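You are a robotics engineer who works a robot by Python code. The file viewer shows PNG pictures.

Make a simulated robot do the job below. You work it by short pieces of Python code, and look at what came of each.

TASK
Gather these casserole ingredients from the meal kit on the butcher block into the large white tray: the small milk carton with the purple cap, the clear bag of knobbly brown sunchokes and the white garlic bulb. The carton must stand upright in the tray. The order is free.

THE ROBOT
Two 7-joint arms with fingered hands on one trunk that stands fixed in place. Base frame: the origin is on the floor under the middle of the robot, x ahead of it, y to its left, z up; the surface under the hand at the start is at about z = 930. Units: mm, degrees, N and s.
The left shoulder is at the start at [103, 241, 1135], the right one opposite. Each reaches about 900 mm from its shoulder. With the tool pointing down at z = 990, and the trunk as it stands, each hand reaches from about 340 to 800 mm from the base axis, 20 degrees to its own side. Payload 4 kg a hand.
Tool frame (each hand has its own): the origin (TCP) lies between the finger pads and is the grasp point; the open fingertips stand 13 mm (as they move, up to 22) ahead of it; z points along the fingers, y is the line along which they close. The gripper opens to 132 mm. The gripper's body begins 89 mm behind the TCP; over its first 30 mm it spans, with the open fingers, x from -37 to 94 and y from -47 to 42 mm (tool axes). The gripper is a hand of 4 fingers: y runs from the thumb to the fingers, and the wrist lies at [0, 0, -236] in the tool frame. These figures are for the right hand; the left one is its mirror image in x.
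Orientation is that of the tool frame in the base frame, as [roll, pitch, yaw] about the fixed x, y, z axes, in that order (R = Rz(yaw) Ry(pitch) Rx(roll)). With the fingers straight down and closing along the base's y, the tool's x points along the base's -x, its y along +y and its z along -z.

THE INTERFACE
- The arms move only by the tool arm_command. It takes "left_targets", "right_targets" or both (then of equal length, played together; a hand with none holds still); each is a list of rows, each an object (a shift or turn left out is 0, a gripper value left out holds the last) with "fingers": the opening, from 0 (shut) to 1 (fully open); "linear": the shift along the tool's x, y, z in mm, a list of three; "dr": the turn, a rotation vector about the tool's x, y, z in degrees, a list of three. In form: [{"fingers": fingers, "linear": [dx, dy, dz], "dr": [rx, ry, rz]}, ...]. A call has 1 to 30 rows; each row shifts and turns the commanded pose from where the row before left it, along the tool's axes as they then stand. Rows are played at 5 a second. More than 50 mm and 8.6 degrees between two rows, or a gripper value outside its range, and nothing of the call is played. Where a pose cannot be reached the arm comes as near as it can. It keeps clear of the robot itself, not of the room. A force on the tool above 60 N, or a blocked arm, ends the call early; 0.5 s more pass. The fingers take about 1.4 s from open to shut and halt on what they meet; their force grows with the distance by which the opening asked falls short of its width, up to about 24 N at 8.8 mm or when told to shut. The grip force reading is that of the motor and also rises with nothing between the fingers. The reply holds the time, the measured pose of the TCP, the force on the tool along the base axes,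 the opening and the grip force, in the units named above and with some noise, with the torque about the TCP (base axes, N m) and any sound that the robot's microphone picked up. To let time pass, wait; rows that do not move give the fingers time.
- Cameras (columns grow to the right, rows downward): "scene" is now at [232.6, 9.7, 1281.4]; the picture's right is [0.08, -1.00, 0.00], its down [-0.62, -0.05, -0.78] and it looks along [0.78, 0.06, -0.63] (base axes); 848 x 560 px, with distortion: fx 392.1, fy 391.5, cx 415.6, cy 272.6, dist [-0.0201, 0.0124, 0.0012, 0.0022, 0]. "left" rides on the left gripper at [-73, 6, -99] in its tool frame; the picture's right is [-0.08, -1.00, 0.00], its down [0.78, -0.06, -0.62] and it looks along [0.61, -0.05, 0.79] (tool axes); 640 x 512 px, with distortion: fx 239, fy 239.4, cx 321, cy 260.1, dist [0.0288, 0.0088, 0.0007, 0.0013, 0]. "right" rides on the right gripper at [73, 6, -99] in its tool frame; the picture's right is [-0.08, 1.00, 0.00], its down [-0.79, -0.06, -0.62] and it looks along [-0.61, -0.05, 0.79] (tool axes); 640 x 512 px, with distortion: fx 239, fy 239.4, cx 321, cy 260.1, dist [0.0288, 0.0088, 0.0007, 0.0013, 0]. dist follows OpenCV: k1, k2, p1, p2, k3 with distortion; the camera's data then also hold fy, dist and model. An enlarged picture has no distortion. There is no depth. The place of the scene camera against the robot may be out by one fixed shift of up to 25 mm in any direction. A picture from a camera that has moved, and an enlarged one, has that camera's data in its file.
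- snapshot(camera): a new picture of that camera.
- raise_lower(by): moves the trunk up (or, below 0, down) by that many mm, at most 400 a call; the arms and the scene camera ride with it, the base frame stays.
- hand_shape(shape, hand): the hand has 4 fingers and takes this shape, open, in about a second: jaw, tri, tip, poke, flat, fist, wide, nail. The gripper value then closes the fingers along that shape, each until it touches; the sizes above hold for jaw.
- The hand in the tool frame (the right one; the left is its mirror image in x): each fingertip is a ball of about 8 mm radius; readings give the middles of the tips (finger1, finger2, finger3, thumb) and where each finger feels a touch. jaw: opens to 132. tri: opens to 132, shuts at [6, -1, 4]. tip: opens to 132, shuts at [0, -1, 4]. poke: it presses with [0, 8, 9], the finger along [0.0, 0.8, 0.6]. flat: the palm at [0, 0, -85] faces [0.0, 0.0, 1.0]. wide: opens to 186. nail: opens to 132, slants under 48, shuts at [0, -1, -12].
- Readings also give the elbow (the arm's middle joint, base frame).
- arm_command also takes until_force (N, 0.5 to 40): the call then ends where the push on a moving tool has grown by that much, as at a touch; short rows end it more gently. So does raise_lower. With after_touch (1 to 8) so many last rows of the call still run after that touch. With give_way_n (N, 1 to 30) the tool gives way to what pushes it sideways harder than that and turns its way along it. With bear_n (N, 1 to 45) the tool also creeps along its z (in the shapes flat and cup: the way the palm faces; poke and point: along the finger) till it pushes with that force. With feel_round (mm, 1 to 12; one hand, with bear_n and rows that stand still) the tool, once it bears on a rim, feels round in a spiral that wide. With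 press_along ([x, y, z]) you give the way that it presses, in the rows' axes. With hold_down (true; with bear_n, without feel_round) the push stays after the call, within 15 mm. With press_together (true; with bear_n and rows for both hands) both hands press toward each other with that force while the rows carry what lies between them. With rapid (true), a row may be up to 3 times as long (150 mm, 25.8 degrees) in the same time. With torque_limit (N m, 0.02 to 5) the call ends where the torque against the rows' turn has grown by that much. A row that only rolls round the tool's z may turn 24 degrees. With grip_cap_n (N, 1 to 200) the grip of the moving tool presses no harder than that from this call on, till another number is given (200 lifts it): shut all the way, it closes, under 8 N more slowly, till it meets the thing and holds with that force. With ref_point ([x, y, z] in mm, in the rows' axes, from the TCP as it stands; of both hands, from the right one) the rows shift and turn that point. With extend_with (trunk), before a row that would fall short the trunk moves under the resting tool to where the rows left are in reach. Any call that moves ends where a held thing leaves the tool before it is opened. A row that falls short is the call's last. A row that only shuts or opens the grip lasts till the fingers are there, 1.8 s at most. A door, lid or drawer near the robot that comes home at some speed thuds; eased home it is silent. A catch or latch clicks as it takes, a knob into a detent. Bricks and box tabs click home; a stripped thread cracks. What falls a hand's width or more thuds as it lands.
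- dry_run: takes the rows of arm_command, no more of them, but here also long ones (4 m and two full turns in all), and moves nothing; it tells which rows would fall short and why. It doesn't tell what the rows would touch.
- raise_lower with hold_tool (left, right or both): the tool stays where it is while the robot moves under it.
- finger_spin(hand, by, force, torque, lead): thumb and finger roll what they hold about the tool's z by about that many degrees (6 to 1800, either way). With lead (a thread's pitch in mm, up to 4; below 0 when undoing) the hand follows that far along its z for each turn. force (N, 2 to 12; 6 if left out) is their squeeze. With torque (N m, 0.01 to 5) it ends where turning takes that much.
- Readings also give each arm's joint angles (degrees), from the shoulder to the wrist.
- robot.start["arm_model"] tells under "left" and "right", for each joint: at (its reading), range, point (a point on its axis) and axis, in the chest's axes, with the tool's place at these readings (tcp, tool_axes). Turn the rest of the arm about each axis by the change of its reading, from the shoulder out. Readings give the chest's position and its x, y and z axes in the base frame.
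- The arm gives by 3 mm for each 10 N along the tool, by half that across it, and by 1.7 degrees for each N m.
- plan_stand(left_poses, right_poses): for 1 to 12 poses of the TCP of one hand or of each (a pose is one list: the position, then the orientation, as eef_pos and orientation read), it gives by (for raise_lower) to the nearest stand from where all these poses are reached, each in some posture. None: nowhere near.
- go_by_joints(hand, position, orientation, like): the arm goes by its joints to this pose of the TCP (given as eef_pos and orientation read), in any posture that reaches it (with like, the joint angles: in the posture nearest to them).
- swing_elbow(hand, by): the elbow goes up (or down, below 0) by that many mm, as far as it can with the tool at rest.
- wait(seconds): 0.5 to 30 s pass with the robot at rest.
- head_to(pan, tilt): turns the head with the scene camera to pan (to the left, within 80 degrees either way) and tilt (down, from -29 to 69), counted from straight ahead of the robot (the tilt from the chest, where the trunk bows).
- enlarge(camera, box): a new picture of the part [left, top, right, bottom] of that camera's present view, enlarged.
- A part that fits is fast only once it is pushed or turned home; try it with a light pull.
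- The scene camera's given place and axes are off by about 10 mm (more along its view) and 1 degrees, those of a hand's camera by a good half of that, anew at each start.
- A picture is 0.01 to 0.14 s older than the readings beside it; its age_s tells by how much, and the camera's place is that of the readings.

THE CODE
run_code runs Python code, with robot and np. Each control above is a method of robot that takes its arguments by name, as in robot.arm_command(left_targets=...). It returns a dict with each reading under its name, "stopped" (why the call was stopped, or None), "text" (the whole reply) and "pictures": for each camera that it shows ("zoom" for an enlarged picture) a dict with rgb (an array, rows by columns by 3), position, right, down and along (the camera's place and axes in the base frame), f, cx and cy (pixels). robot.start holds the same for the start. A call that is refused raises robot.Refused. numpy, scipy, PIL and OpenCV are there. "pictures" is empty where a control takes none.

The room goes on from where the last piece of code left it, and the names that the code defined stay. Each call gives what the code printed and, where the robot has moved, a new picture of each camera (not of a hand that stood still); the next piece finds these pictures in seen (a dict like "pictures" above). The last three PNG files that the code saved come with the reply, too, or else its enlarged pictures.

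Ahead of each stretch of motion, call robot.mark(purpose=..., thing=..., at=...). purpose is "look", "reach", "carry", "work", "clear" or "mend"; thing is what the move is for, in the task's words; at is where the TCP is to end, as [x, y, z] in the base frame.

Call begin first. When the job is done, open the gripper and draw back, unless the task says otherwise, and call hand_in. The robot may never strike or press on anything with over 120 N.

Request:
begin()

```text
The code runs in /workdir/runs/start0.
time: 0.0
left_eef_pos: [550.7, 97.1, 1226.7]
left_orientation: [180.0, 0.0, -179.9]
left_force: [-0.1, -0.1, 0.2]
left_ft_torque: [-0.04, 0.03, -0.02]
left_width: 132.2
left_grasp_force: 0.0
left_shape: jaw
left_fingertips: [[-22.4, 73.5, 5.1], [0.1, 73.6, 5.9], [22.9, 73.4, 5.2], [0.4, -75.8, 4.1]]
left_joint angles: [168.9, 0.6, 27.7, 71.0, -10.9, -88.6, 115.9]
left_elbow: [262.5, 232.3, 1443.2]
right_eef_pos: [450.8, -346.1, 1161.5]
right_orientation: [180.0, 0.1, 179.9]
right_force: [-0.2, 0.1, 0.6]
right_ft_torque: [-0.03, 0.01, 0.02]
right_width: 132.1
right_grasp_force: 0.1
right_shape: jaw
right_fingertips: [[22.9, 73.7, 5.0], [0.1, 73.8, 5.2], [-22.6, 74.4, 5.4], [-0.1, -75.4, 4.3]]
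right_joint angles: [169.6, 57.9, 49.7, 105.7, 125.6, 101.8, 129.2]
right_elbow: [198.5, -518.5, 1315.4]
trunk travel left (down, up): [-150.0, 201.0]
chest position: [83.5, -0.0, 1139.3]
chest axes: [[0.9784, 0.0, -0.2066], [0.0, 1.0, 0.0], [0.2066, 0.0, 0.9784]]
head pan, tilt: [4.7, 38.7]
at 0 s; pictures: scene, right, left
```

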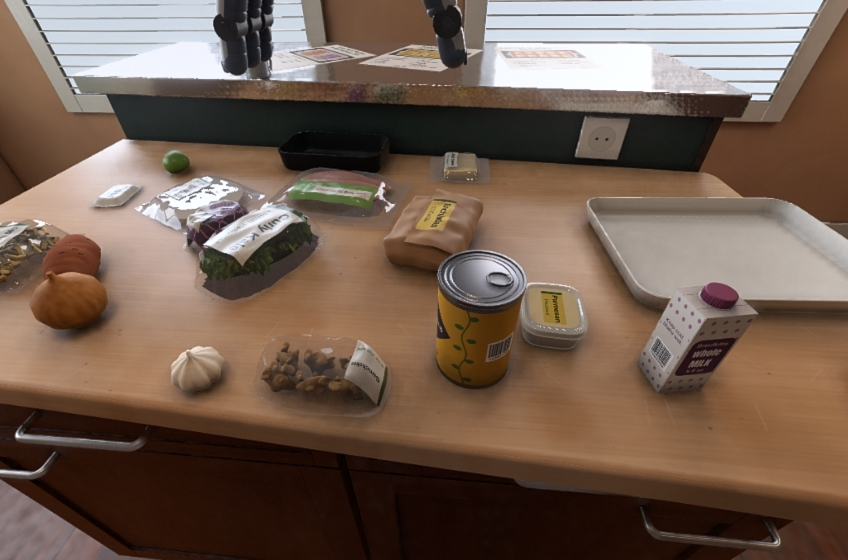

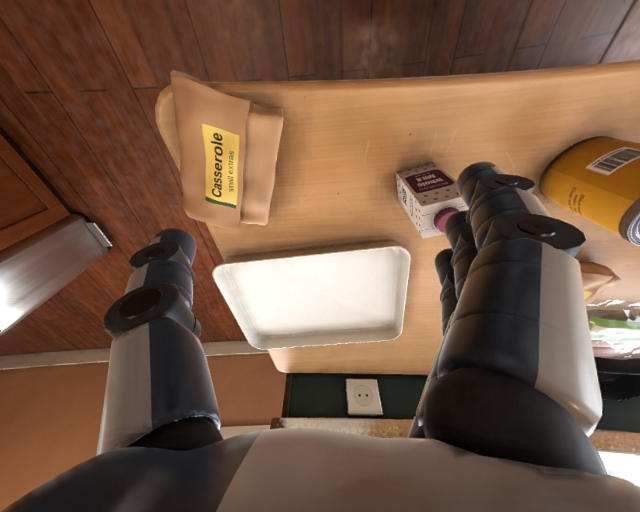

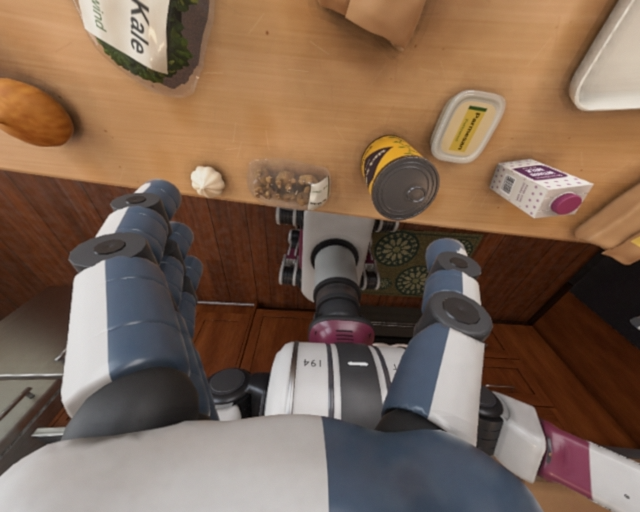

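```python
import numpy as np, cv2
from PIL import Image
S=robot.start
print(S.keys())
for k,v in S['pictures'].items():
    print(k,{a:(b if a!='rgb' else b.shape) for a,b in v.items()})
print(S['arm_model'])
z1=robot.enlarge(camera='scene',box=[150,310,410,440])
z2=robot.enlarge(camera='scene',box=[600,260,790,410])
z3=robot.enlarge(camera='scene',box=[560,170,848,340])
for z in (z1,z2,z3):
    print({a:(b if a!='rgb' else b.shape) for a,b in z['pictures']['zoom'].items()})
```

```text
dict_keys(['stopped', 'text', 'time', 'left_eef_pos', 'left_orientation', 'left_force', 'left_ft_torque', 'left_width', 'left_grasp_force', 'left_shape', 'left_fingertips', 'left_joint angles', 'left_elbow', 'right_eef_pos', 'right_orientation', 'right_force', 'right_ft_torque', 'right_width', 'right_grasp_force', 'right_shape', 'right_fingertips', 'right_joint angles', 'right_elbow', 'trunk travel left (down, up)', 'chest position', 'chest axes', 'head pan, tilt', 'pictures', 'arm_model'])
scene {'position': array([ 232.6,    9.7, 1281.4]), 'right': array([ 0.0827, -0.9966,  0.    ]), 'down': array([-0.6235, -0.0518, -0.7801]), 'along': array([ 0.7774,  0.0645, -0.6257]), 'f': 392.1, 'cx': 415.6, 'cy': 272.6, 'fy': 391.5, 'dist': array([-0.0201,  0.0124,  0.0012,  0.0022,  0.    ]), 'model': 'radial', 'age_s': 0.116, 'rgb': (560, 848, 3)}
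right {'position': array([ 378.6, -339.1, 1258.5]), 'right': array([0.0777, 0.997 , 0.0011]), 'down': array([ 0.7853, -0.0619,  0.6159]), 'along': array([ 0.6141, -0.047 , -0.7878]), 'f': 239.0, 'cx': 321.0, 'cy': 260.1, 'fy': 239.4, 'dist': array([0.0288, 0.0088, 0.0007, 0.0013, 0.    ]), 'model': 'radial', 'age_s': 0.101, 'rgb': (512, 640, 3)}
left {'position': array([ 624.7,  101.8, 1326. ]), 'right': array([ 7.630e-02, -9.971e-01, -7.000e-04]), 'down': array([-0.7842, -0.0604,  0.6175]), 'along': array([-0.6157, -0.0466, -0.7866]), 'f': 239.0, 'cx': 321.0, 'cy': 260.1, 'fy': 239.4, 'dist': array([0.0288, 0.0088, 0.0007, 0.0013, 0.    ]), 'model': 'radial', 'age_s': 0.109, 'rgb': (512, 640, 3)}
{'left': {'at': [168.88, 0.56, 27.72, 71.05, -10.95, -88.56, 115.91], 'range': [[-66.0, 170.0], [-23.0, 147.0], [-147.0, 147.0], [2.0, 144.0], [-164.0, 164.0], [-115.0, 115.0], [-172.0, 172.0]], 'point': [[20.0, 170.2, 0.0], [20.0, 241.2, 0.0], [39.9, 242.2, 101.0], [112.6, 230.4, 331.7], [199.3, 191.0, 377.9], [390.0, 96.9, 412.7], [401.3, 96.8, 358.9]], 'axis': [[0.0, -1.0, 0.0], [-0.9812, 0.0, 0.1929], [-0.1929, -0.0097, -0.9812], [0.4548, 0.8852, -0.0981], [-0.885, 0.4368, -0.1613], [-0.4275, -0.8995, -0.0901], [-0.2067, 0.0002, 0.9784]], 'slides': [False, False, False, False, False, False, False], 'tcp': [438.8, 96.8, 181.4], 'tool_axes': [[-0.9784, 0.0, -0.2067], [0.0, 1.0, -0.0002], [0.2067, -0.0002, -0.9784]]}, 'right': {'at': [169.6, 57.86, 49.68, 105.67, 125.56, 101.85, 129.24], 'range': [[-66.0, 170.0], [-23.0, 147.0], [-147.0, 147.0], [2.0, 144.0], [-164.0, 164.0], [-115.0, 115.0], [-172.0, 172.0]], 'point': [[20.0, -170.2, 0.0], [20.0, -241.2, 0.0], [29.9, -328.4, 53.9], [75.9, -519.5, 195.3], [155.7, -478.2, 251.2], [306.3, -344.8, 328.2], [317.7, -344.7, 274.4]],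 'axis': [[0.0, -1.0, 0.0], [0.9836, 0.0, -0.1806], [0.0961, -0.8468, 0.5232], [-0.651, 0.3442, 0.6766], [0.699, 0.6192, 0.3576], [-0.6193, 0.7743, -0.1302], [0.2064, 0.0005, -0.9785]], 'slides': [False, False, False, False, False, False, False], 'tcp': [355.1, -344.6, 96.9], 'tool_axes': [[-0.9785, -0.0003, -0.2064], [-0.0004, 1.0, 0.0005], [0.2064, 0.0005, -0.9785]]}}
{'position': array([ 232.6,    9.7, 1281.4]), 'right': array([ 0.0827, -0.9966,  0.    ]), 'down': array([-0.6235, -0.0518, -0.7801]), 'along': array([ 0.7774,  0.0645, -0.6257]), 'f': 1263.6, 'cx': 866.0, 'cy': -50.1, 'age_s': 0.116, 'rgb': (565, 848, 3)}
{'position': array([ 232.6,    9.7, 1281.4]), 'right': array([ 0.0827, -0.9966,  0.    ]), 'down': array([-0.6235, -0.0518, -0.7801]), 'along': array([ 0.7774,  0.0645, -0.6257]), 'f': 1469.1, 'cx': -624.4, 'cy': 49.0, 'age_s': 0.116, 'rgb': (565, 848, 3)}
{'position': array([ 232.6,    9.7, 1281.4]), 'right': array([ 0.0827, -0.9966,  0.    ]), 'down': array([-0.6235, -0.0518, -0.7801]), 'along': array([ 0.7774,  0.0645, -0.6257]), 'f': 1156.5, 'cx': -426.0, 'cy': 335.8, 'age_s': 0.116, 'rgb': (565, 848, 3)}
at 0 s; pictures: 002_zoom.png, 003_zoom.png, 004_zoom.png
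```

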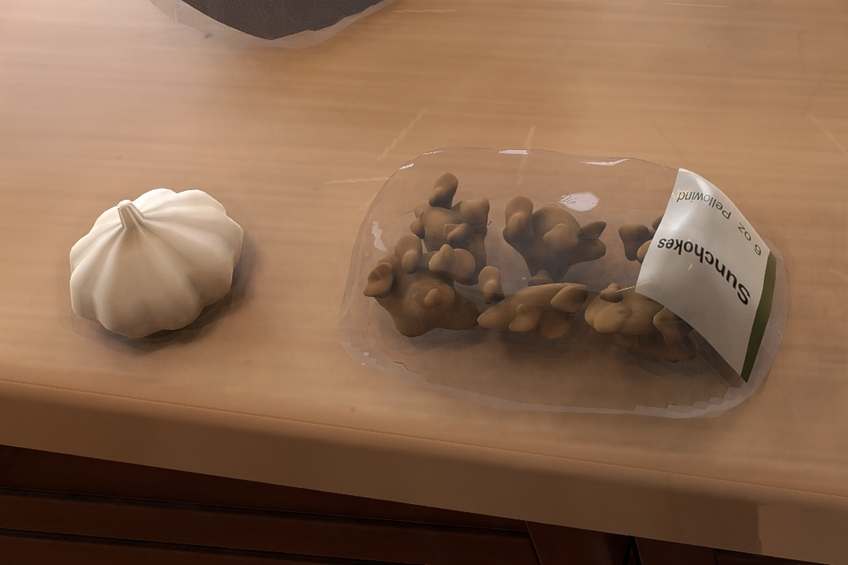

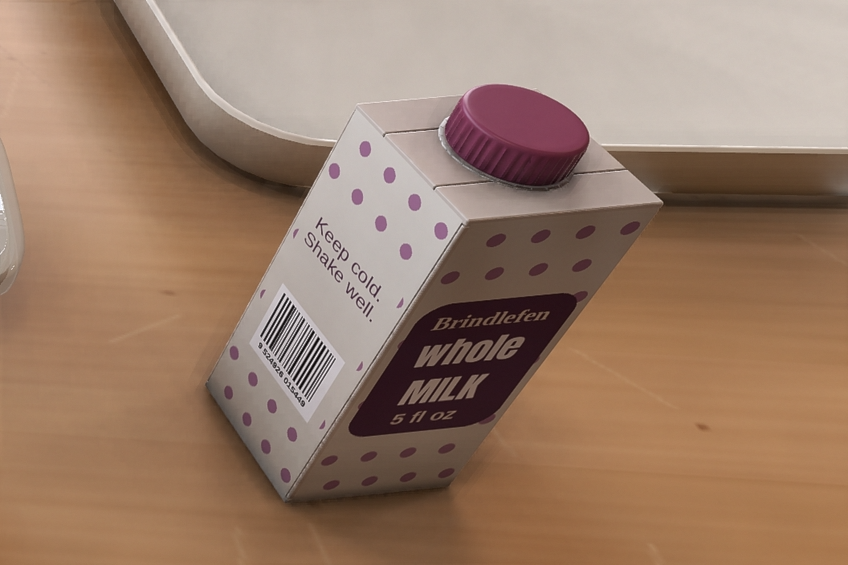

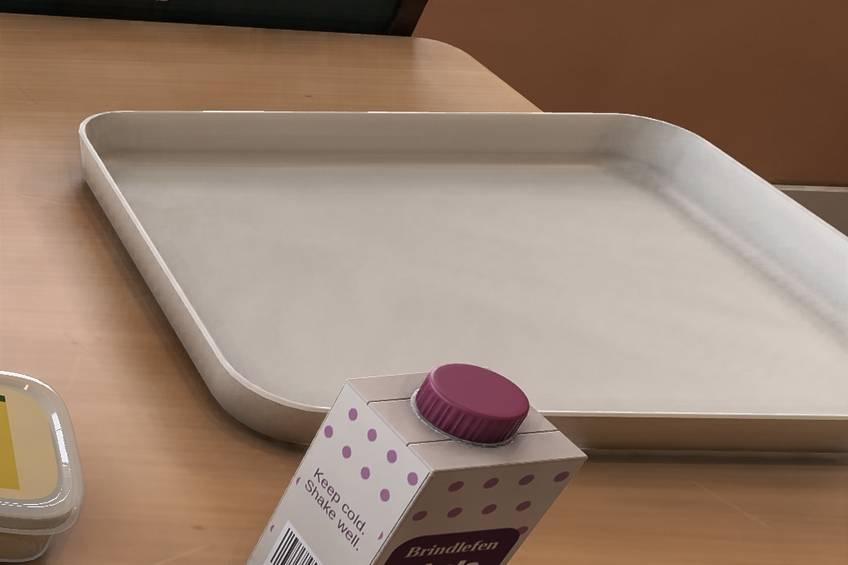

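```python
Z={'s_gs':z1['pictures']['zoom'],'s_c':z2['pictures']['zoom'],'s_t':z3['pictures']['zoom']}
Z['l_gs']=robot.enlarge(camera='left',box=[175,125,345,245])['pictures']['zoom']
Z['l_c']=robot.enlarge(camera='left',box=[475,135,610,240])['pictures']['zoom']
Z['r_c']=robot.enlarge(camera='right',box=[370,145,490,250])['pictures']['zoom']
for k in ['l_gs','l_c','r_c']:
    print(k,{a:(b if a!='rgb' else b.shape) for a,b in Z[k].items()})
```

```text
l_gs {'position': array([ 624.7,  101.8, 1326. ]), 'right': array([ 7.630e-02, -9.971e-01, -7.000e-04]), 'down': array([-0.7842, -0.0604,  0.6175]), 'along': array([-0.6157, -0.0466, -0.7866]), 'f': 907.1, 'cx': 549.0, 'cy': 537.9, 'age_s': 0.109, 'rgb': (512, 640, 3)}
l_c {'position': array([ 624.7,  101.8, 1326. ]), 'right': array([ 7.630e-02, -9.971e-01, -7.000e-04]), 'down': array([-0.7842, -0.0604,  0.6175]), 'along': array([-0.6157, -0.0466, -0.7866]), 'f': 1189.4, 'cx': -734.0, 'cy': 607.7, 'age_s': 0.109, 'rgb': (512, 640, 3)}
r_c {'position': array([ 378.6, -339.1, 1258.5]), 'right': array([0.0777, 0.997 , 0.0011]), 'down': array([ 0.7853, -0.0619,  0.6159]), 'along': array([ 0.6141, -0.047 , -0.7878]), 'f': 1175.9, 'cx': -207.5, 'cy': 560.9, 'age_s': 0.101, 'rgb': (512, 640, 3)}
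at 0 s; pictures: 005_zoom.png, 006_zoom.png, 007_zoom.png
```

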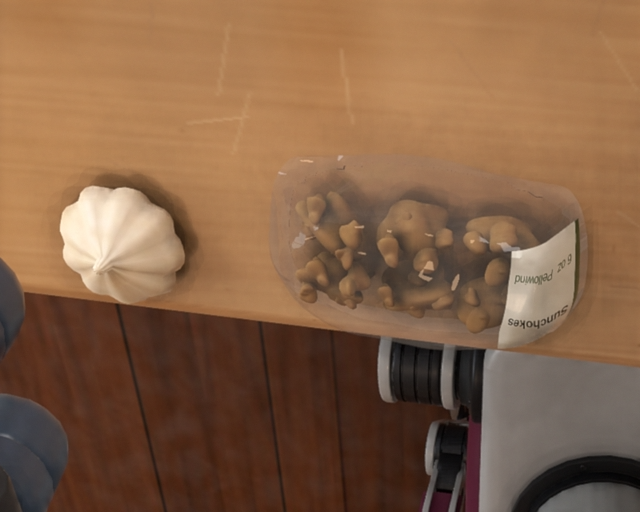

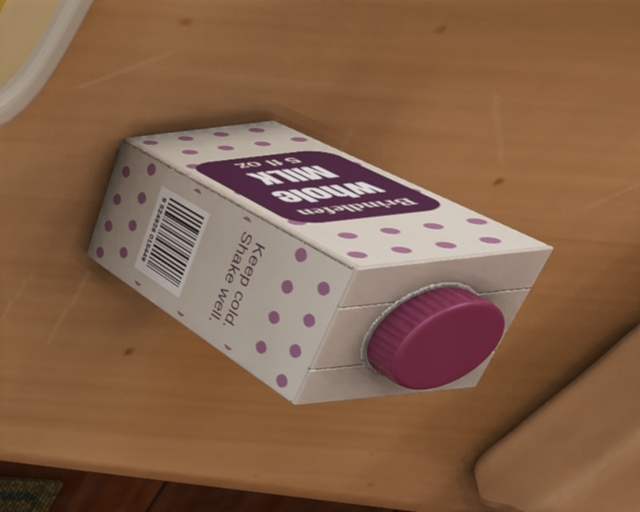

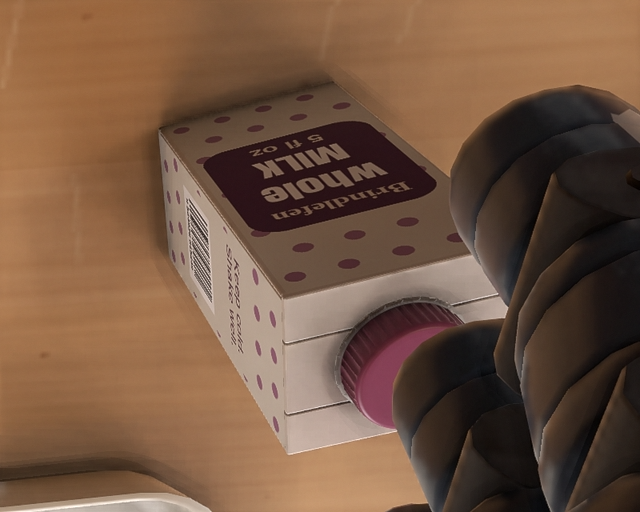

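```python
def ray(c,u,v):
    if 'dist' in c and c.get('dist') is not None:
        K=np.array([[c['f'],0,c['cx']],[0,c.get('fy',c['f']),c['cy']],[0,0,1]])
        p=cv2.undistortPoints(np.array([[[u,v]]],float),K,np.array(c['dist'],float))[0,0]
    else:
        p=((u-c['cx'])/c['f'],(v-c['cy'])/c['f'])
    d=c['along']+p[0]*c['right']+p[1]*c['down']
    return np.array(c['position'],float),d/np.linalg.norm(d)
def onz(c,u,v,z):
    o,d=ray(c,u,v); return o+d*(z-o[2])/d[2]
def tri(*obs):
    A=np.zeros((3,3));b=np.zeros(3);R=[]
    for c,u,v in obs:
        o,d=ray(c,u,v);M=np.eye(3)-np.outer(d,d);A+=M;b+=M@o;R.append((o,M))
    p=np.linalg.solve(A,b)
    return p.round(1),[round(float(np.linalg.norm(M@(p-o))),1) for o,M in R]
def proj(c,P):
    P=np.atleast_2d(P)-c['position']
    x=P@c['right']/(P@c['along']);y=P@c['down']/(P@c['along'])
    if 'dist' in c:
        k1,k2,p1,p2,k3=c['dist'];r2=x*x+y*y;s=1+k1*r2+k2*r2*r2+k3*r2**3
        x,y=x*s+2*p1*x*y+p2*(r2+2*x*x),y*s+p1*(r2+2*y*y)+2*p2*x*y
    return np.c_[c['f']*x+c['cx'],c.get('fy',c['f'])*y+c['cy']]
s,l,r=Z['s_c'],Z['l_c'],Z['r_c']
print('A',tri((s,467,222),(l,296,404)))
print('B',tri((s,663,203),(l,476,386),(r,284,297)),tri((l,476,386),(r,284,297)))
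print('C',tri((l,552,247),(r,288,454)))
print('D',tri((s,358,104),(l,356,269)))
print('A0',tri((s,285,501),(l,88,255),(r,333,82)),tri((l,88,255),(r,333,82)))
print('B0',tri((s,449,487),(r,160,128)))
print('C0',tri((l,275,121),(r,170,261)))
print('D0',tri((s,206,385),(l,125,139)))
print('cap',tri((s,526,119),(l,451,347)))
s,l=Z['s_gs'],Z['l_gs']
print('garlic tip',tri((s,124,204),(l,97,269)))
print('label corners',tri((s,680,168),(l,511,252)),tri((s,635,291),(l,497,349)),tri((s,776,257),(l,578,220)))
print('scratch',tri((s,427,109),(l,228,25)),tri((s,381,159),(l,219,95)),tri((s,532,125),(l,341,48)))
Z['r_t']=robot.enlarge(camera='right',box=[200,215,430,375])['pictures']['zoom']
Z['l_can']=robot.enlarge(camera='left',box=[330,75,520,235])['pictures']['zoom']
Z['s_can']=robot.enlarge(camera='scene',box=[400,230,620,400])['pictures']['zoom']
```

```text
A (array([ 485.9, -207.9, 1035.3]), [11.8, 11.8])
B (array([ 492.7, -250.2, 1038.4]), [13.0, 11.8, 3.2]) (array([ 495.5, -243.9, 1028.7]), [0.1, 0.1])
C (array([ 534.9, -235.8, 1028.9]), [0.4, 0.4])
D (array([ 525. , -199.7, 1035.9]), [12.5, 12.5])
A0 (array([ 485. , -204.2,  931.5]), [13.2, 11.7, 3.6]) (array([ 486.3, -197.5,  921.1]), [0.5, 0.5])
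B0 (array([ 484.3, -252. ,  950.6]), [0.4, 0.4])
C0 (array([ 535.2, -236. ,  921.3]), [0.1, 0.1])
D0 (array([ 526.3, -201. ,  926.9]), [12.2, 12.2])
cap (array([ 509.8, -227.5, 1046.2]), [12.0, 12.0])
garlic tip (array([472.5, 268.5, 971.2]), [4.3, 4.3])
label corners (array([494.5,  98.8, 977.4]), [8.2, 8.2]) (array([450.6, 103.2, 973.2]), [7.7, 7.7]) (array([494.4,  70.7, 935. ]), [8.9, 8.9])
scratch (array([557.3, 213. , 931.2]), [7.0, 7.0]) (array([531.9, 220.9, 930.3]), [6.5, 6.5]) (array([552.5, 170.5, 930.5]), [7.1, 7.1])
at 0 s; pictures: 008_zoom.png, 009_zoom.png, 010_zoom.png
```

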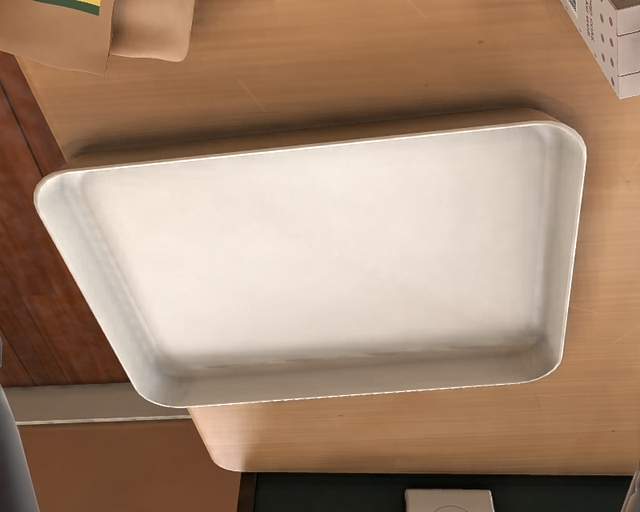

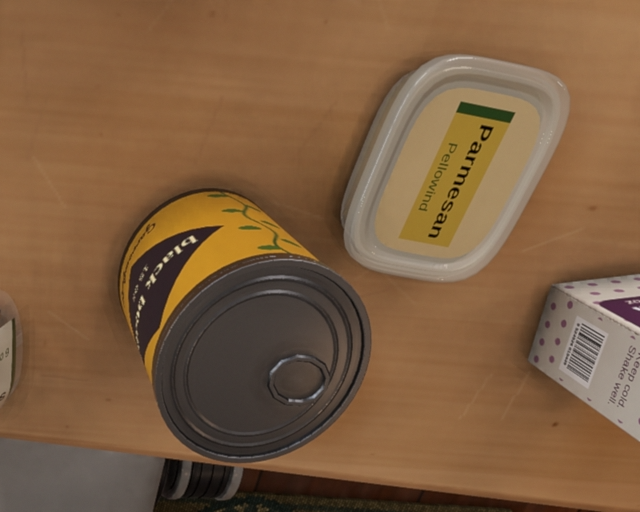

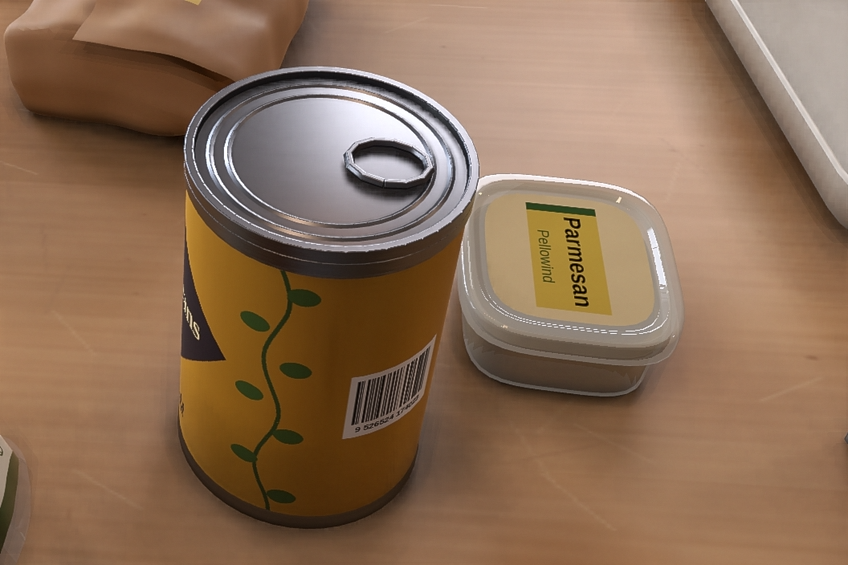

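```python
from scipy.optimize import least_squares
from scipy.spatial.transform import Rotation as Rot
for k,pts in {'s_c':[(703,427)],'l_c':[(185,22),(439,30),(498,181),(129,352)],'r_c':[(87,17),(44,355)]}.items():
    print(k,[onz(Z[k],*p,925).round(0) for p in pts])
obs={
'A':[('s_c',467,222),('l_c',296,404)],
'B':[('s_c',663,203),('l_c',476,386),('r_c',284,297)],
'C':[('l_c',552,247),('r_c',288,454)],
'D':[('s_c',358,104),('l_c',356,269)],
'A0':[('s_c',285,501),('l_c',88,255),('r_c',333,82)],
'B0':[('s_c',449,487),('r_c',160,128)],
'C0':[('l_c',275,121),('r_c',170,261)],
'D0':[('s_c',206,385),('l_c',125,139)],
'gt':[('s_gs',124,204),('l_gs',97,269)],
'L1':[('s_gs',680,168),('l_gs',511,252)],
'L2':[('s_gs',635,291),('l_gs',497,349)],
'L3':[('s_gs',776,257),('l_gs',578,220)],
'sc1':[('s_gs',427,109),('l_gs',228,25)],
'sc2':[('s_gs',381,159),('l_gs',219,95)],
'sc3':[('s_gs',532,125),('l_gs',341,48)],
'P1':[('s_can',526,203),('l_can',460,101)],
'P2':[('s_can',595,209),('l_can',515,111)],
'P3':[('s_can',611,315),('l_can',447,247)],
'P4':[('s_can',536,305),('l_can',399,238)],
'ring':[('s_can',389,163),('l_can',298,378)],
'spot':[('s_c',703,427),('r_c',87,17),('l_c',129,352)],
}
obs['spot']=[('s_c',703,427),('r_c',87,17)]
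tablepts=['A0','B0','C0','D0','sc1','sc2','sc3','spot']
def adj(c,p):
    # p: shift(3) and rotation(3,deg) in the camera's own axes
    M=np.c_[c['right'],c['down'],c['along']]
    M2=M@Rot.from_rotvec(np.radians(p[3:])).as_matrix()
    d=dict(c);d['position']=c['position']+M@p[:3];d['right'],d['down'],d['along']=M2.T
    return d
names=list(obs)
P0=np.array([tri(*[(Z[k],u,v) for k,u,v in obs[n]])[0] for n in names])
def res(x):
    cp={'s':x[:6],'l':x[6:12],'r':x[12:18]};zt=x[18];P=x[19:].reshape(-1,3)
    r=[x[:3]/14,x[3:6]/0.8,x[6:9]/4,x[9:12]/0.45,x[12:15]/4,x[15:18]/0.45,[(zt-930)/5]]
    for n,p in zip(names,P):
        for k,u,v in obs[n]:
            r.append((proj(adj(Z[k],cp[k[0]]),p)[0]-[u,v])/2.0)
        if n in tablepts:r.append([(p[2]-zt)/1])
    return np.concatenate(r)
f=least_squares(res,np.r_[np.zeros(18),930,P0.ravel()],loss='soft_l1')
x=f.x;print(f.cost,x[:18].reshape(3,6).round(2),x[18])
PT=dict(zip(names,x[19:].reshape(-1,3)))
for n in names:print(n,PT[n].round(1))
CP={'s':x[:6],'l':x[6:12],'r':x[12:18]}
print(np.abs(f.fun).max())
```

```text
s_c [array([ 531., -357.,  925.])]
l_c [array([ 562., -188.,  925.]), array([ 566., -267.,  925.]), array([ 523., -319.,  925.]), array([ 454., -228.,  925.])]
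r_c [array([ 463., -267.,  925.]), array([ 562., -273.,  925.])]
95.16265809657926 [[-13.     8.22   6.32   0.17  -0.43   0.38]
 [  2.92   5.21  -2.03  -0.    -0.19   0.11]
 [  1.98  -0.05   2.13   0.05   0.17  -0.14]] 928.1312784862432
A [ 483.4 -198.4 1034.2]
B [ 492.4 -244.5 1034.5]
C [ 531.2 -236.6 1034.4]
D [ 521.9 -190.5 1034.9]
A0 [ 483.9 -198.1  927.7]
B0 [ 492.2 -243.5  927.9]
C0 [ 531.9 -236.   928.3]
D0 [ 522.5 -190.7  927.7]
gt [465.8 274.1 970.3]
L1 [487.8 104.8 976.5]
L2 [443.8 109.  973.9]
L3 [488.4  77.2 935. ]
sc1 [551.8 220.  928.1]
sc2 [526.  227.5 928.1]
sc3 [546.7 177.2 928. ]
P1 [597.3 -94.2 958.3]
P2 [ 595.6 -118.2  958.5]
P3 [ 542.7 -113.   958.4]
P4 [545.  -89.3 959. ]
ring [ 510.8  -27.7 1044.4]
spot [ 455.6 -272.   956.8]
62.413755427057765
at 0 s; pictures: none, as the robot has not moved
```

```python
obs['spot']=[('l_c',439,30),('r_c',44,355)]
P0=np.array([tri(*[(Z[k],u,v) for k,u,v in obs[n]])[0] for n in names])
f=least_squares(res,np.r_[np.zeros(18),930,P0.ravel()],loss='soft_l1')
x=f.x;print(f.cost,x[:18].reshape(3,6).round(2),x[18],np.abs(f.fun).max())
PT=dict(zip(names,x[19:].reshape(-1,3)))
for n in names:print(n,PT[n].round(1))
CP={'s':x[:6],'l':x[6:12],'r':x[12:18]}
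ZT=x[18]
C={k:adj(v,CP[k[0]]) for k,v in Z.items()}
for k in ['scene','left','right']: C[k]=adj(S['pictures'][k],CP[k[0]])
def ortho(c,z,xr=(380,950),yr=(-750,450),sc=1.0):
    xs=np.arange(xr[1],xr[0],-1/sc);ys=np.arange(yr[1],yr[0],-1/sc)
    X,Y=np.meshgrid(xs,ys,indexing='ij')
    P=np.c_[X.ravel(),Y.ravel(),np.full(X.size,z)]
    uv=proj(c,P).astype(np.float32)
    uv[(P-c['position'])@c['along']<10]=-1
    im=cv2.remap(np.ascontiguousarray(c['rgb']),uv[:,0].reshape(X.shape),uv[:,1].reshape(X.shape),cv2.INTER_LINEAR)
    st=50
    for xx in range((xr[0]//st+1)*st,xr[1],st):
        v=int((xr[1]-xx)*sc);cv2.line(im,(0,v),(im.shape[1],v),(0,255,255),1);cv2.putText(im,str(xx),(2,v-2),0,0.4,(255,255,0),1)
    for yy in range((yr[0]//st+1)*st,yr[1],st):
        u=int((yr[1]-yy)*sc);cv2.line(im,(u,0),(u,im.shape[0]),(0,255,255),1);cv2.putText(im,str(yy),(u+2,12),0,0.4,(255,255,0),1)
    return im
Image.fromarray(ortho(C['scene'],ZT)).save('o1.png')
Image.fromarray(ortho(C['right'],ZT+28)).save('o2.png')
Image.fromarray(np.vstack([ortho(C[k],ZT+15,(400,560),(40,330),3) for k in ['s_gs','l_gs']])).save('o3.png')
```

```text
4.503824069209271 [[-1.196e+01  7.630e+00  7.610e+00 -2.000e-02 -6.100e-01  2.500e-01]
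 [ 2.450e+00  3.600e+00 -1.890e+00 -2.000e-02 -1.200e-01  1.000e-02]
 [ 1.600e+00  4.900e-01  6.000e-01 -2.000e-02 -1.000e-02 -9.000e-02]] 925.7792787152965 0.8989727820380511
A [ 484.9 -198.4 1032.9]
B [ 494.  -244.4 1033.2]
C [ 532.9 -236.5 1033. ]
D [ 523.5 -190.3 1033.5]
A0 [ 485.2 -198.1  926. ]
B0 [ 493.7 -243.8  925.9]
C0 [ 533.5 -236.3  926.2]
D0 [ 524.  -190.9  925.7]
gt [466.  274.9 968.2]
L1 [488.5 105.1 974.6]
L2 [444.5 109.2 972.1]
L3 [489.1  77.5 933. ]
sc1 [552.3 220.9 925.7]
sc2 [526.4 228.3 925.7]
sc3 [547.3 177.9 925.7]
P1 [598.7 -94.  956.3]
P2 [ 597.  -118.   956.5]
P3 [ 544.  -112.9  956.6]
P4 [546.2 -89.1 957.2]
ring [ 511.9  -27.6 1042.9]
spot [ 563.1 -271.8  925.4]
at 0 s; pictures: o1.png, o2.png, o3.png
```

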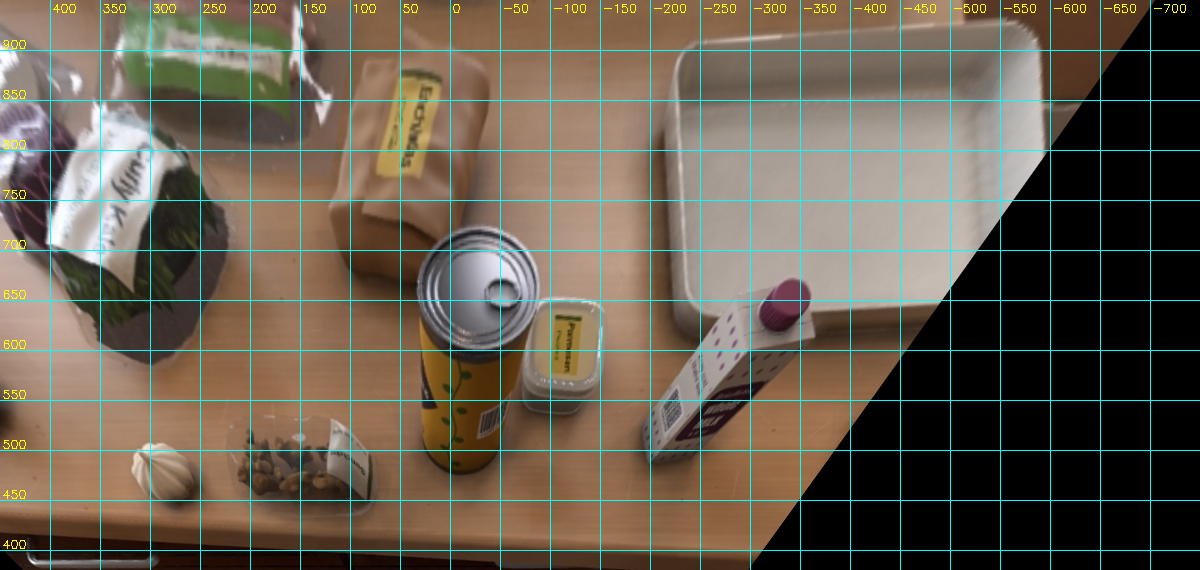

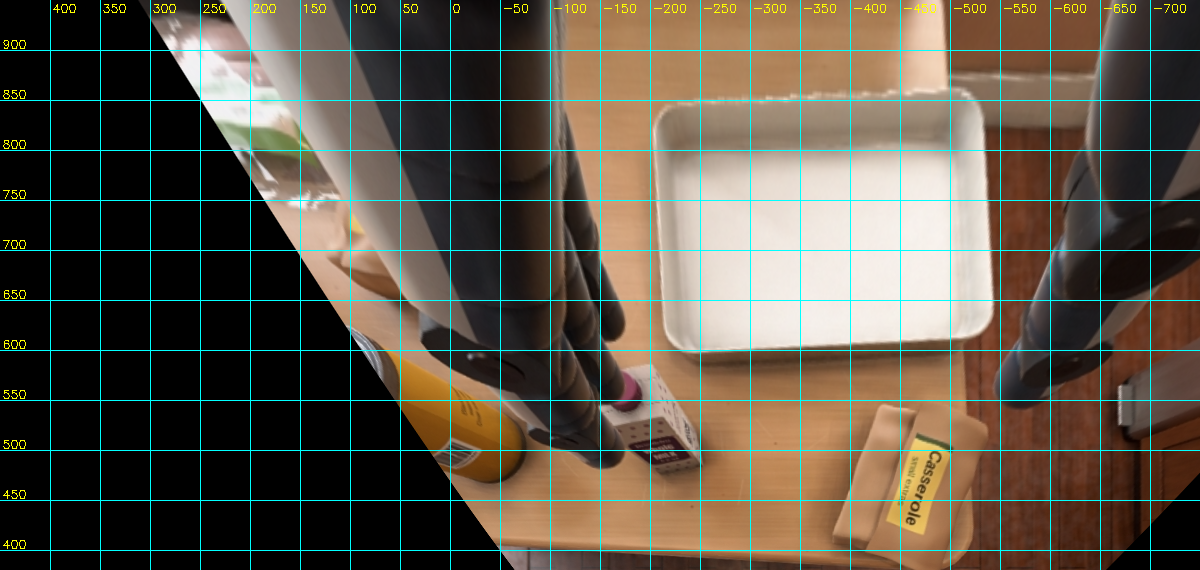

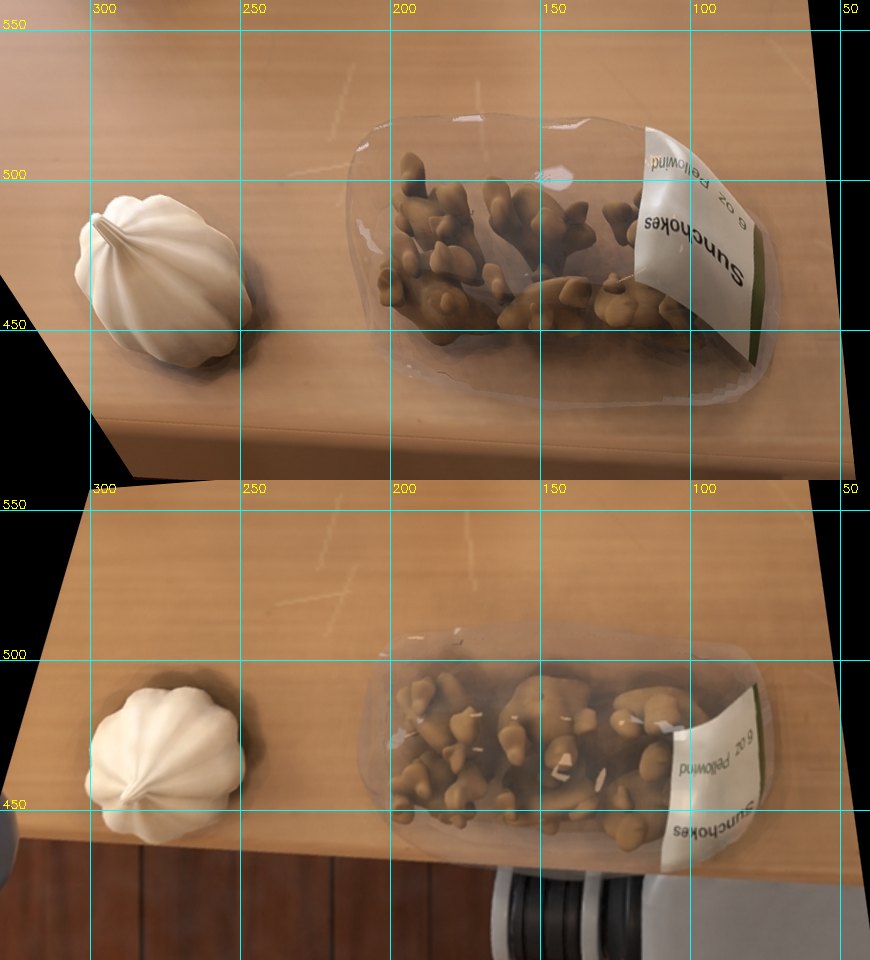

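```python
def Rm(o): return Rot.from_euler('xyz',o,degrees=True)
DOWN=Rm([180,0,180])
def ori(yaw=0,tilt=0,tdir=0):
    # fingers down, turned by yaw; fingers lean by tilt towards the base direction tdir
    a=np.radians(tdir);ax=np.array([np.sin(a),-np.cos(a),0])
    return Rot.from_rotvec(ax*np.radians(tilt))*Rot.from_euler('z',yaw,degrees=True)*DOWN
def eul(R): return [float(v) for v in R.as_euler('xyz',degrees=True)]
print(ori(0,20,0).apply([0,0,1]))
def rows_from(p0,R0,poses):
    rows=[];p=np.array(p0,float);R=R0
    for q in poses:
        P,Q=np.array(q[0],float),q[1]
        row={'linear':[float(v) for v in R.inv().apply(P-p)],'dr':[float(v) for v in np.degrees((R.inv()*Q).as_rotvec())]}
        if len(q)>2 and q[2] is not None: row['fingers']=float(q[2])
        rows.append(row);p,R=P,Q
    return rows
ST=dict(S)
def cur(h): return np.array(ST[h+'_eef_pos'],float),Rm(ST[h+'_orientation'])
def ps(h,p,R):
    r=robot.plan_stand(**{h+'_poses':[list(map(float,p))+eul(R)]});return r['text']
for nm,h,p,R in [('bag','right',[468,141,942],ori(87)),('garlic','right',[466,274,942],ori(55)),('garlic t15','right',[466,274,942],ori(55,15,55)),
  ('tray1','right',[705,-435,945],ori(0)),('tray2','right',[740,-300,945],ori(0)),('L tray','left',[660,-270,945],ori(-45,25,-43)),('L tray0','left',[660,-270,945],ori(-45))]:
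    print(nm,ps(h,p,R))
print(robot.dry_run(left_targets=rows_from(*cur('left'),[([480,500,1200],ori(0))]),right_targets=rows_from(*cur('right'),[([468,141,1100],ori(87))]))['text'])
```

```text
[ 3.42020143e-01  1.22464680e-16 -9.39692621e-01]
bag by: 0.0
garlic by: None
garlic t15 by: None
tray1 by: -100.0
tray2 by: -100.0
L tray by: None
L tray0 by: None
every row is in reach
left fingertips at the last pose, as now bent (base frame): [[504.0, 574.0, 1194.0], [481.0, 574.0, 1194.0], [458.0, 574.0, 1194.0], [480.0, 424.0, 1195.0]]
right fingertips at the last pose, as now bent (base frame): [[392.0, 123.0, 1095.0], [393.0, 146.0, 1095.0], [394.0, 169.0, 1095.0], [542.0, 139.0, 1095.0]]
at 0 s; pictures: scene
```

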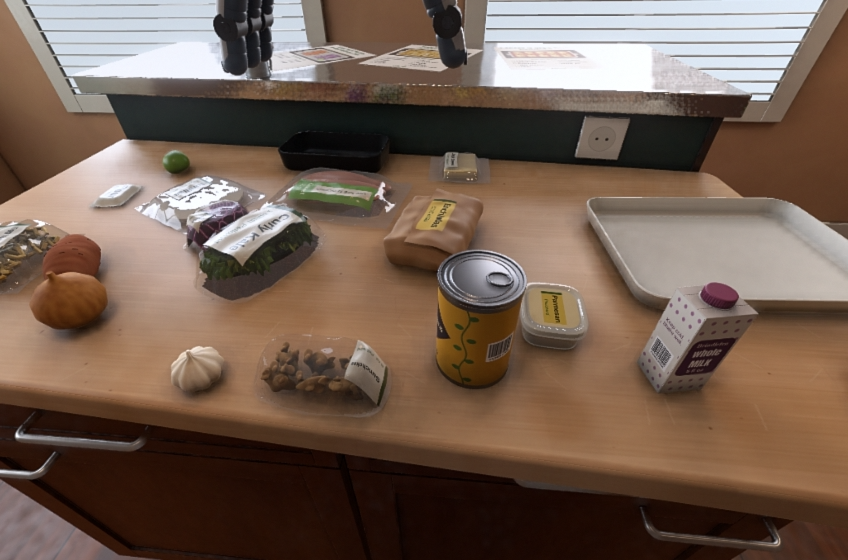

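```python
AM=S['arm_model']
def chest(st=None):
    st=st or ST
    return np.array(st['chest position'],float),np.array(st['chest axes'],float).T
def fk(h,q,ch=None):
    m=AM[h];cp,cR=ch or chest()
    R=np.eye(3);t=np.zeros(3);pts=[]
    for i in range(7):
        a=np.array(m['axis'][i]);a=a/np.linalg.norm(a);p=np.array(m['point'][i])
        pts.append(cp+cR@(R@p+t))
        Ri=Rot.from_rotvec(a*np.radians(q[i]-m['at'][i])).as_matrix()
        t=R@(p-Ri@p)+t;R=R@Ri
    return cp+cR@(R@np.array(m['tcp'])+t),Rot.from_matrix(cR@R@np.array(m['tool_axes']).T),np.array(pts)
print(fk('right',S['right_joint angles'])[0],eul(fk('right',S['right_joint angles'])[1]))
def ik(h,P,Q,q0,ch=None,mar=2):
    rg=np.array(AM[h]['range']);lo,hi=rg[:,0]+mar,rg[:,1]-mar;q0=np.clip(q0,lo+.01,hi-.01)
    def r(q):
        p,R,_=fk(h,q,ch);return np.r_[p-P,np.degrees((R*Q.inv()).as_rotvec())*4,(q-q0)*0.01]
    s=least_squares(r,q0,bounds=(lo,hi),max_nfev=60)
    return s.x.round(0),round(float(np.linalg.norm(s.fun[:6])),1)
for nm,h,p,R in [('bag','right',[468,141,942],ori(87)),('garlic','right',[466,274,942],ori(55)),('garlic t15','right',[466,274,942],ori(55,15,55)),('garlic t30','right',[466,274,942],ori(55,30,55)),('garlic t30y','right',[466,274,942],ori(90,30,90)),('garlic t40y','right',[466,274,942],ori(90,40,90)),
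  ('tray1','right',[705,-435,945],ori(0)),('tray1b','right',[680,-400,945],ori(0)),('tray2','right',[700,-300,945],ori(0)),('L tray','left',[660,-270,945],ori(-45,35,-43)),('L tray','left',[660,-270,945],ori(-45,45,-43))]:
    q,e=ik(h,np.array(p),R,np.array(S[h+'_joint angles']))
    print(nm,q,e,fk(h,q)[2][3].round(0),ps(h,p,R))
```

```text
[ 450.88884248 -344.32983069 1160.681463  ] [179.88122550317524, 0.008292971015470637, -179.91643710451444]
bag [126.  -9.  71.  84. 118.  72.  88.] 0.0 [ 413. -159. 1263.] by: 0.0
garlic [109. -21.  90.  66.  96.  84. 122.] 34.7 [ 410.  -90. 1173.] by: None
garlic t15 [117. -21.  80.  72. 100.  68. 128.] 0.0 [ 403.  -90. 1211.] by: None
garlic t30 [129. -17.  69.  89.  92.  43. 146.] 0.0 [ 393. -114. 1271.] by: -100.0
garlic t30y [118. -10.  75.  82. 111.  45.  87.] 0.0 [ 425. -153. 1220.] by: -100.0
garlic t40y [115.  -5.  74.  89. 104.  34.  90.] 0.0 [ 436. -182. 1204.] by: 0.0
tray1 [121.  35.  50.  44. 122.  82.  92.] 0.0 [ 388. -419. 1213.] by: -100.0
tray1b [126.  39.  49.  61. 119.  78. 102.] 0.0 [ 368. -439. 1232.] by: -100.0
tray2 [124.  29.  51.  60. 121.  77. 111.] 0.0 [ 399. -387. 1234.] by: -100.0
L tray [117. -21.  63.  52. -76. -44. 120.] 0.0 [ 407.   93. 1203.] by: None
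L tray [126. -21.  50.  65. -84. -24. 142.] 0.0 [ 396.   96. 1245.] by: None
at 0 s; pictures: scene
```

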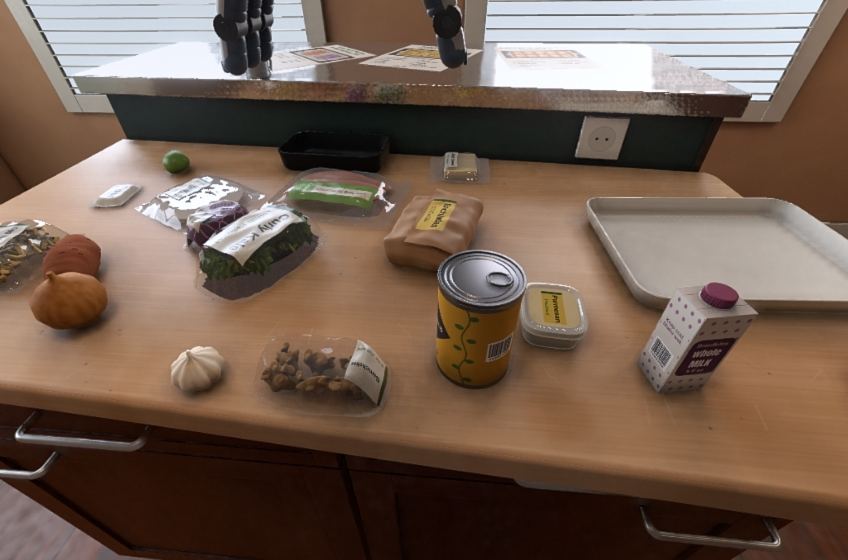

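```python
def dr(rp,lp=None,short=True):
    a={}
    n=max(len(rp or []),len(lp or []))
    if rp: a['right_targets']=rows_from(*cur('right'),list(rp)+[rp[-1]]*(n-len(rp)))
    if lp: a['left_targets']=rows_from(*cur('left'),list(lp)+[lp[-1]]*(n-len(lp)))
    t=robot.dry_run(**a)['text']
    return '\n'.join(l for l in t.split('\n') if 'fingertips at the last' not in l) if short else t
LP=[([480,520,1200],ori(0))]
for yaw,t,td in [(55,15,55),(55,20,55),(55,25,55),(70,20,70),(70,25,70),(70,30,70),(90,15,90),(90,20,90),(90,25,90),(90,30,90)]:
    R=ori(yaw,t,td)
    print(yaw,t,dr([([480,0,1120],ori(60)),([466,240,1030],R),([466,274,945],R)],LP))
for p,yaw in [([705,-435],0),([690,-435],0),([720,-300],0),([740,-300],0),([700,-300],87),([700,-440],87)]:
    print(p,yaw,dr([([468,141,1090],ori(87)),(p+[1090],ori(yaw)),(p+[945],ori(yaw))],LP))
```

```text
55 15 right hand would fall short: row 2, 3 (row 2: the arm would meet the robot's body; short by 10.0 mm and 1.0 degrees; no clear posture reaches the last pose from here; it does with the tool turned by [15.0, 2.0, 3.0] degrees about the base axes; with extend_with the robot looks for a place from which the rows are in reach)
55 20 right hand would fall short: row 3 (row 3: the arm would meet the robot's body; short by 46.0 mm and 0.0 degrees; no clear posture reaches the last pose from here; it does with the tool turned by [8.0, 12.0, 5.0] degrees about the base axes; with extend_with the robot looks for a place from which the rows are in reach)
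55 25 right hand would fall short: row 3 (row 3: the arm would meet the robot's body; short by 9.0 mm and 0.0 degrees; no clear posture reaches the last pose from here; it does with the tool turned by [8.0, 11.0, 6.0] degrees about the base axes; with extend_with the robot looks for a place from which the rows are in reach)
70 20 right hand would fall short: row 3 (row 3: the arm would meet the robot's body; short by 19.0 mm and 0.0 degrees; no clear posture reaches the last pose from here; it does with the tool turned by [5.0, 13.0, 5.0] degrees about the base axes; with extend_with the robot looks for a place from which the rows are in reach)
70 25 every row is in reach
70 30 every row is in reach
90 15 right hand would fall short: row 3 (row 3: the arm would meet the robot's body; short by 75.0 mm and 0.0 degrees; no clear posture reaches the last pose from here; it does with the tool turned by [11.0, 10.0, 3.0] degrees about the base axes; with extend_with the robot looks for a place from which the rows are in reach)
90 20 right hand would fall short: row 3 (row 3: the arm would meet the robot's body; short by 22.0 mm and 0.0 degrees; no clear posture reaches the last pose from here; it does with the tool turned by [11.0, 10.0, 4.0] degrees about the base axes; with extend_with the robot looks for a place from which the rows are in reach)
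90 25 every row is in reach
90 30 every row is in reach
[705, -435] 0 every row is in reach
[690, -435] 0 every row is in reach
[720, -300] 0 every row is in reach
[740, -300] 0 right hand would fall short: row 2 (row 2: the arm is stretched; short by 10.0 mm and 2.0 degrees; another posture of the arm reaches the last pose; with extend_with the robot looks for a place from which the rows are in reach)
[700, -300] 87 every row is in reach
[700, -440] 87 every row is in reach
at 0 s; pictures: scene
```

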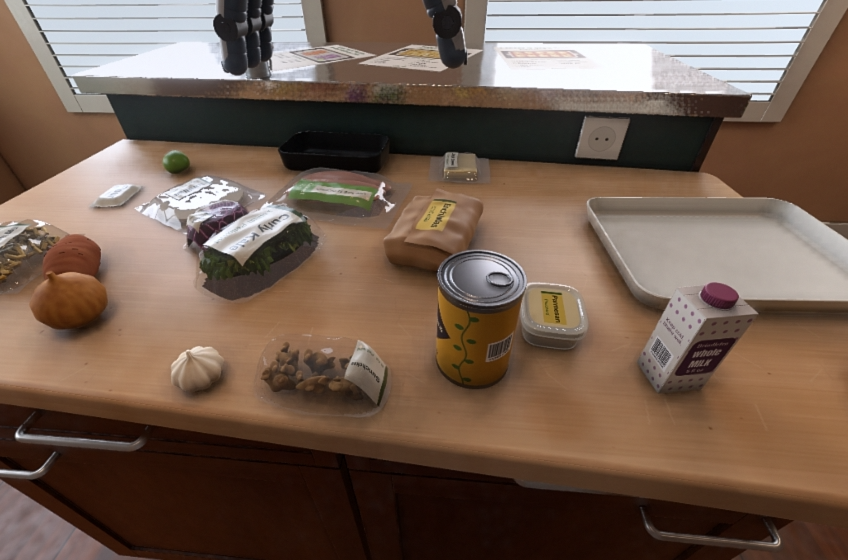

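```python
from scipy.spatial.transform import Slerp
from scipy.interpolate import PchipInterpolator
def path(h,wps,step=42,astep=7.5,n=None,f0=None,start=None,ease=0.6):
    """smooth path through waypoints (pos,R[,fingers]) -> list of poses"""
    p0,R0=start or cur(h)
    P=[p0]+[np.array(w[0],float) for w in wps];Rs=[R0]+[w[1] for w in wps]
    F=[f0 if f0 is not None else min(1,ST[h+'_width']/132)]
    anyf=any(len(w)>2 and w[2] is not None for w in wps)
    for w in wps:F.append(w[2] if len(w)>2 and w[2] is not None else F[-1])
    d=[max(np.linalg.norm(P[i+1]-P[i])/step,np.degrees((Rs[i].inv()*Rs[i+1]).magnitude())/astep,1e-3) for i in range(len(wps))]
    s=np.r_[0,np.cumsum(d)]
    ip=PchipInterpolator(s,np.array(P),axis=0)
    rv=np.array([(R*R0.inv()).as_rotvec() for R in Rs]);ir=PchipInterpolator(s,rv,axis=0)
    ss=np.linspace(0,s[-1],600);pp=ip(ss);rr=Rot.from_rotvec(ir(ss))*R0
    ds=np.maximum(np.linalg.norm(np.diff(pp,axis=0),axis=1)/step,np.degrees((rr[:-1].inv()*rr[1:]).magnitude())/astep)+1e-9
    L=np.r_[0,np.cumsum(ds)]
    N=n or max(2,int(np.ceil(L[-1]+2)))
    w=np.ones(N)
    if N>=5: w[0]=w[-1]=0.35;w[1]=w[-2]=0.75
    elif N>=3: w[0]=w[-1]=0.6
    u=np.interp(np.cumsum(w)/w.sum()*L[-1],L,ss)
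    return [(ip(t),Rot.from_rotvec(ir(t))*R0,float(np.clip(np.interp(t,s,F),0,1)) if anyf else None) for t in u]
def show(r,h='right'):
    print('stopped:',r['stopped'],'t',r['time'])
    for k in ['eef_pos','orientation','force','width','grasp_force','fingertips','joint angles','elbow']:print(' ',k,r.get(h+'_'+k))
    for l in r['text'].split('\n'):
        if not (l.startswith('left_') or l.startswith('right_') or l.startswith('time') or l.startswith('chest axes') or l.startswith('head') or l.startswith('trunk')) or 'touch' in l: print('  |',l)
def go(rp=None,lp=None,check=True,**kw):
    global ST
    a={}
    n=max(len(rp or []),len(lp or []))
    if rp: a['right_targets']=rows_from(*cur('right'),list(rp)+[rp[-1]]*(n-len(rp)))
    if lp: a['left_targets']=rows_from(*cur('left'),list(lp)+[lp[-1]]*(n-len(lp)))
    if check:
        t=robot.dry_run(**a)['text']
        if 'every row is in reach' not in t:
            print('NOT MOVED:',t);return None
    r=robot.arm_command(**a,**kw);ST=dict(ST);ST.update(r);show(r);return r
rp=path('right',[([462,-20,1135],ori(58)),([468,110,1100],ori(84)),([468,141,1045],ori(86))])
lp=path('left',[([520,450,1226],ori(0))])
print(len(rp),len(lp));print(np.array([p[0] for p in rp]).round(0))
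robot.mark(purpose='reach',thing='clear bag of sunchokes',at=[468,141,951])
r=go(rp,lp)
if r: show(r,'left')
```

```text
16 11
[[ 451. -333. 1161.]
 [ 452. -304. 1161.]
 [ 453. -265. 1160.]
 [ 454. -226. 1157.]
 [ 456. -188. 1154.]
 [ 457. -149. 1151.]
 [ 458. -111. 1147.]
 [ 460.  -74. 1142.]
 [ 461.  -37. 1137.]
 [ 463.   -2. 1132.]
 [ 464.   29. 1127.]
 [ 466.   60. 1120.]
 [ 468.   95. 1108.]
 [ 468.  124. 1084.]
 [ 468.  136. 1058.]
 [ 468.  141. 1045.]]
stopped: None t 3.7
  eef_pos [466.4, 142.1, 1043.6]
  orientation [179.8, 0.2, -94.0]
  force [0.6, 0.2, 0.6]
  width 132.1
  grasp_force 0.0
  fingertips [[22.9, 73.7, 5.0], [0.1, 73.8, 5.2], [-22.6, 74.4, 5.4], [-0.1, -75.4, 4.3]]
  joint angles [134.0, -7.8, 77.9, 79.0, 125.1, 81.7, 84.7]
  elbow [391.0, -167.1, 1309.1]
  | left joints allow a turn about the tool's z of: [270.0, -70.0]
  | right joints allow a turn about the tool's z of: [100.0, -260.0]
  | chest position: [83.5, 0.1, 1139.3]
stopped: None t 3.7
  eef_pos [517.2, 448.4, 1226.3]
  orientation [180.0, 0.0, -179.9]
  force [0.2, 1.0, -0.2]
  width 132.2
  grasp_force 0.0
  fingertips [[-22.4, 73.5, 5.1], [0.1, 73.6, 5.9], [22.9, 73.4, 5.2], [0.4, -75.8, 4.1]]
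  joint angles [169.7, 47.0, 36.7, 72.9, -53.2, -106.4, 100.5]
  elbow [221.1, 480.9, 1354.2]
  | left joints allow a turn about the tool's z of: [270.0, -70.0]
  | right joints allow a turn about the tool's z of: [100.0, -260.0]
  | chest position: [83.5, 0.1, 1139.3]
at 4 s; pictures: scene, right, left
```

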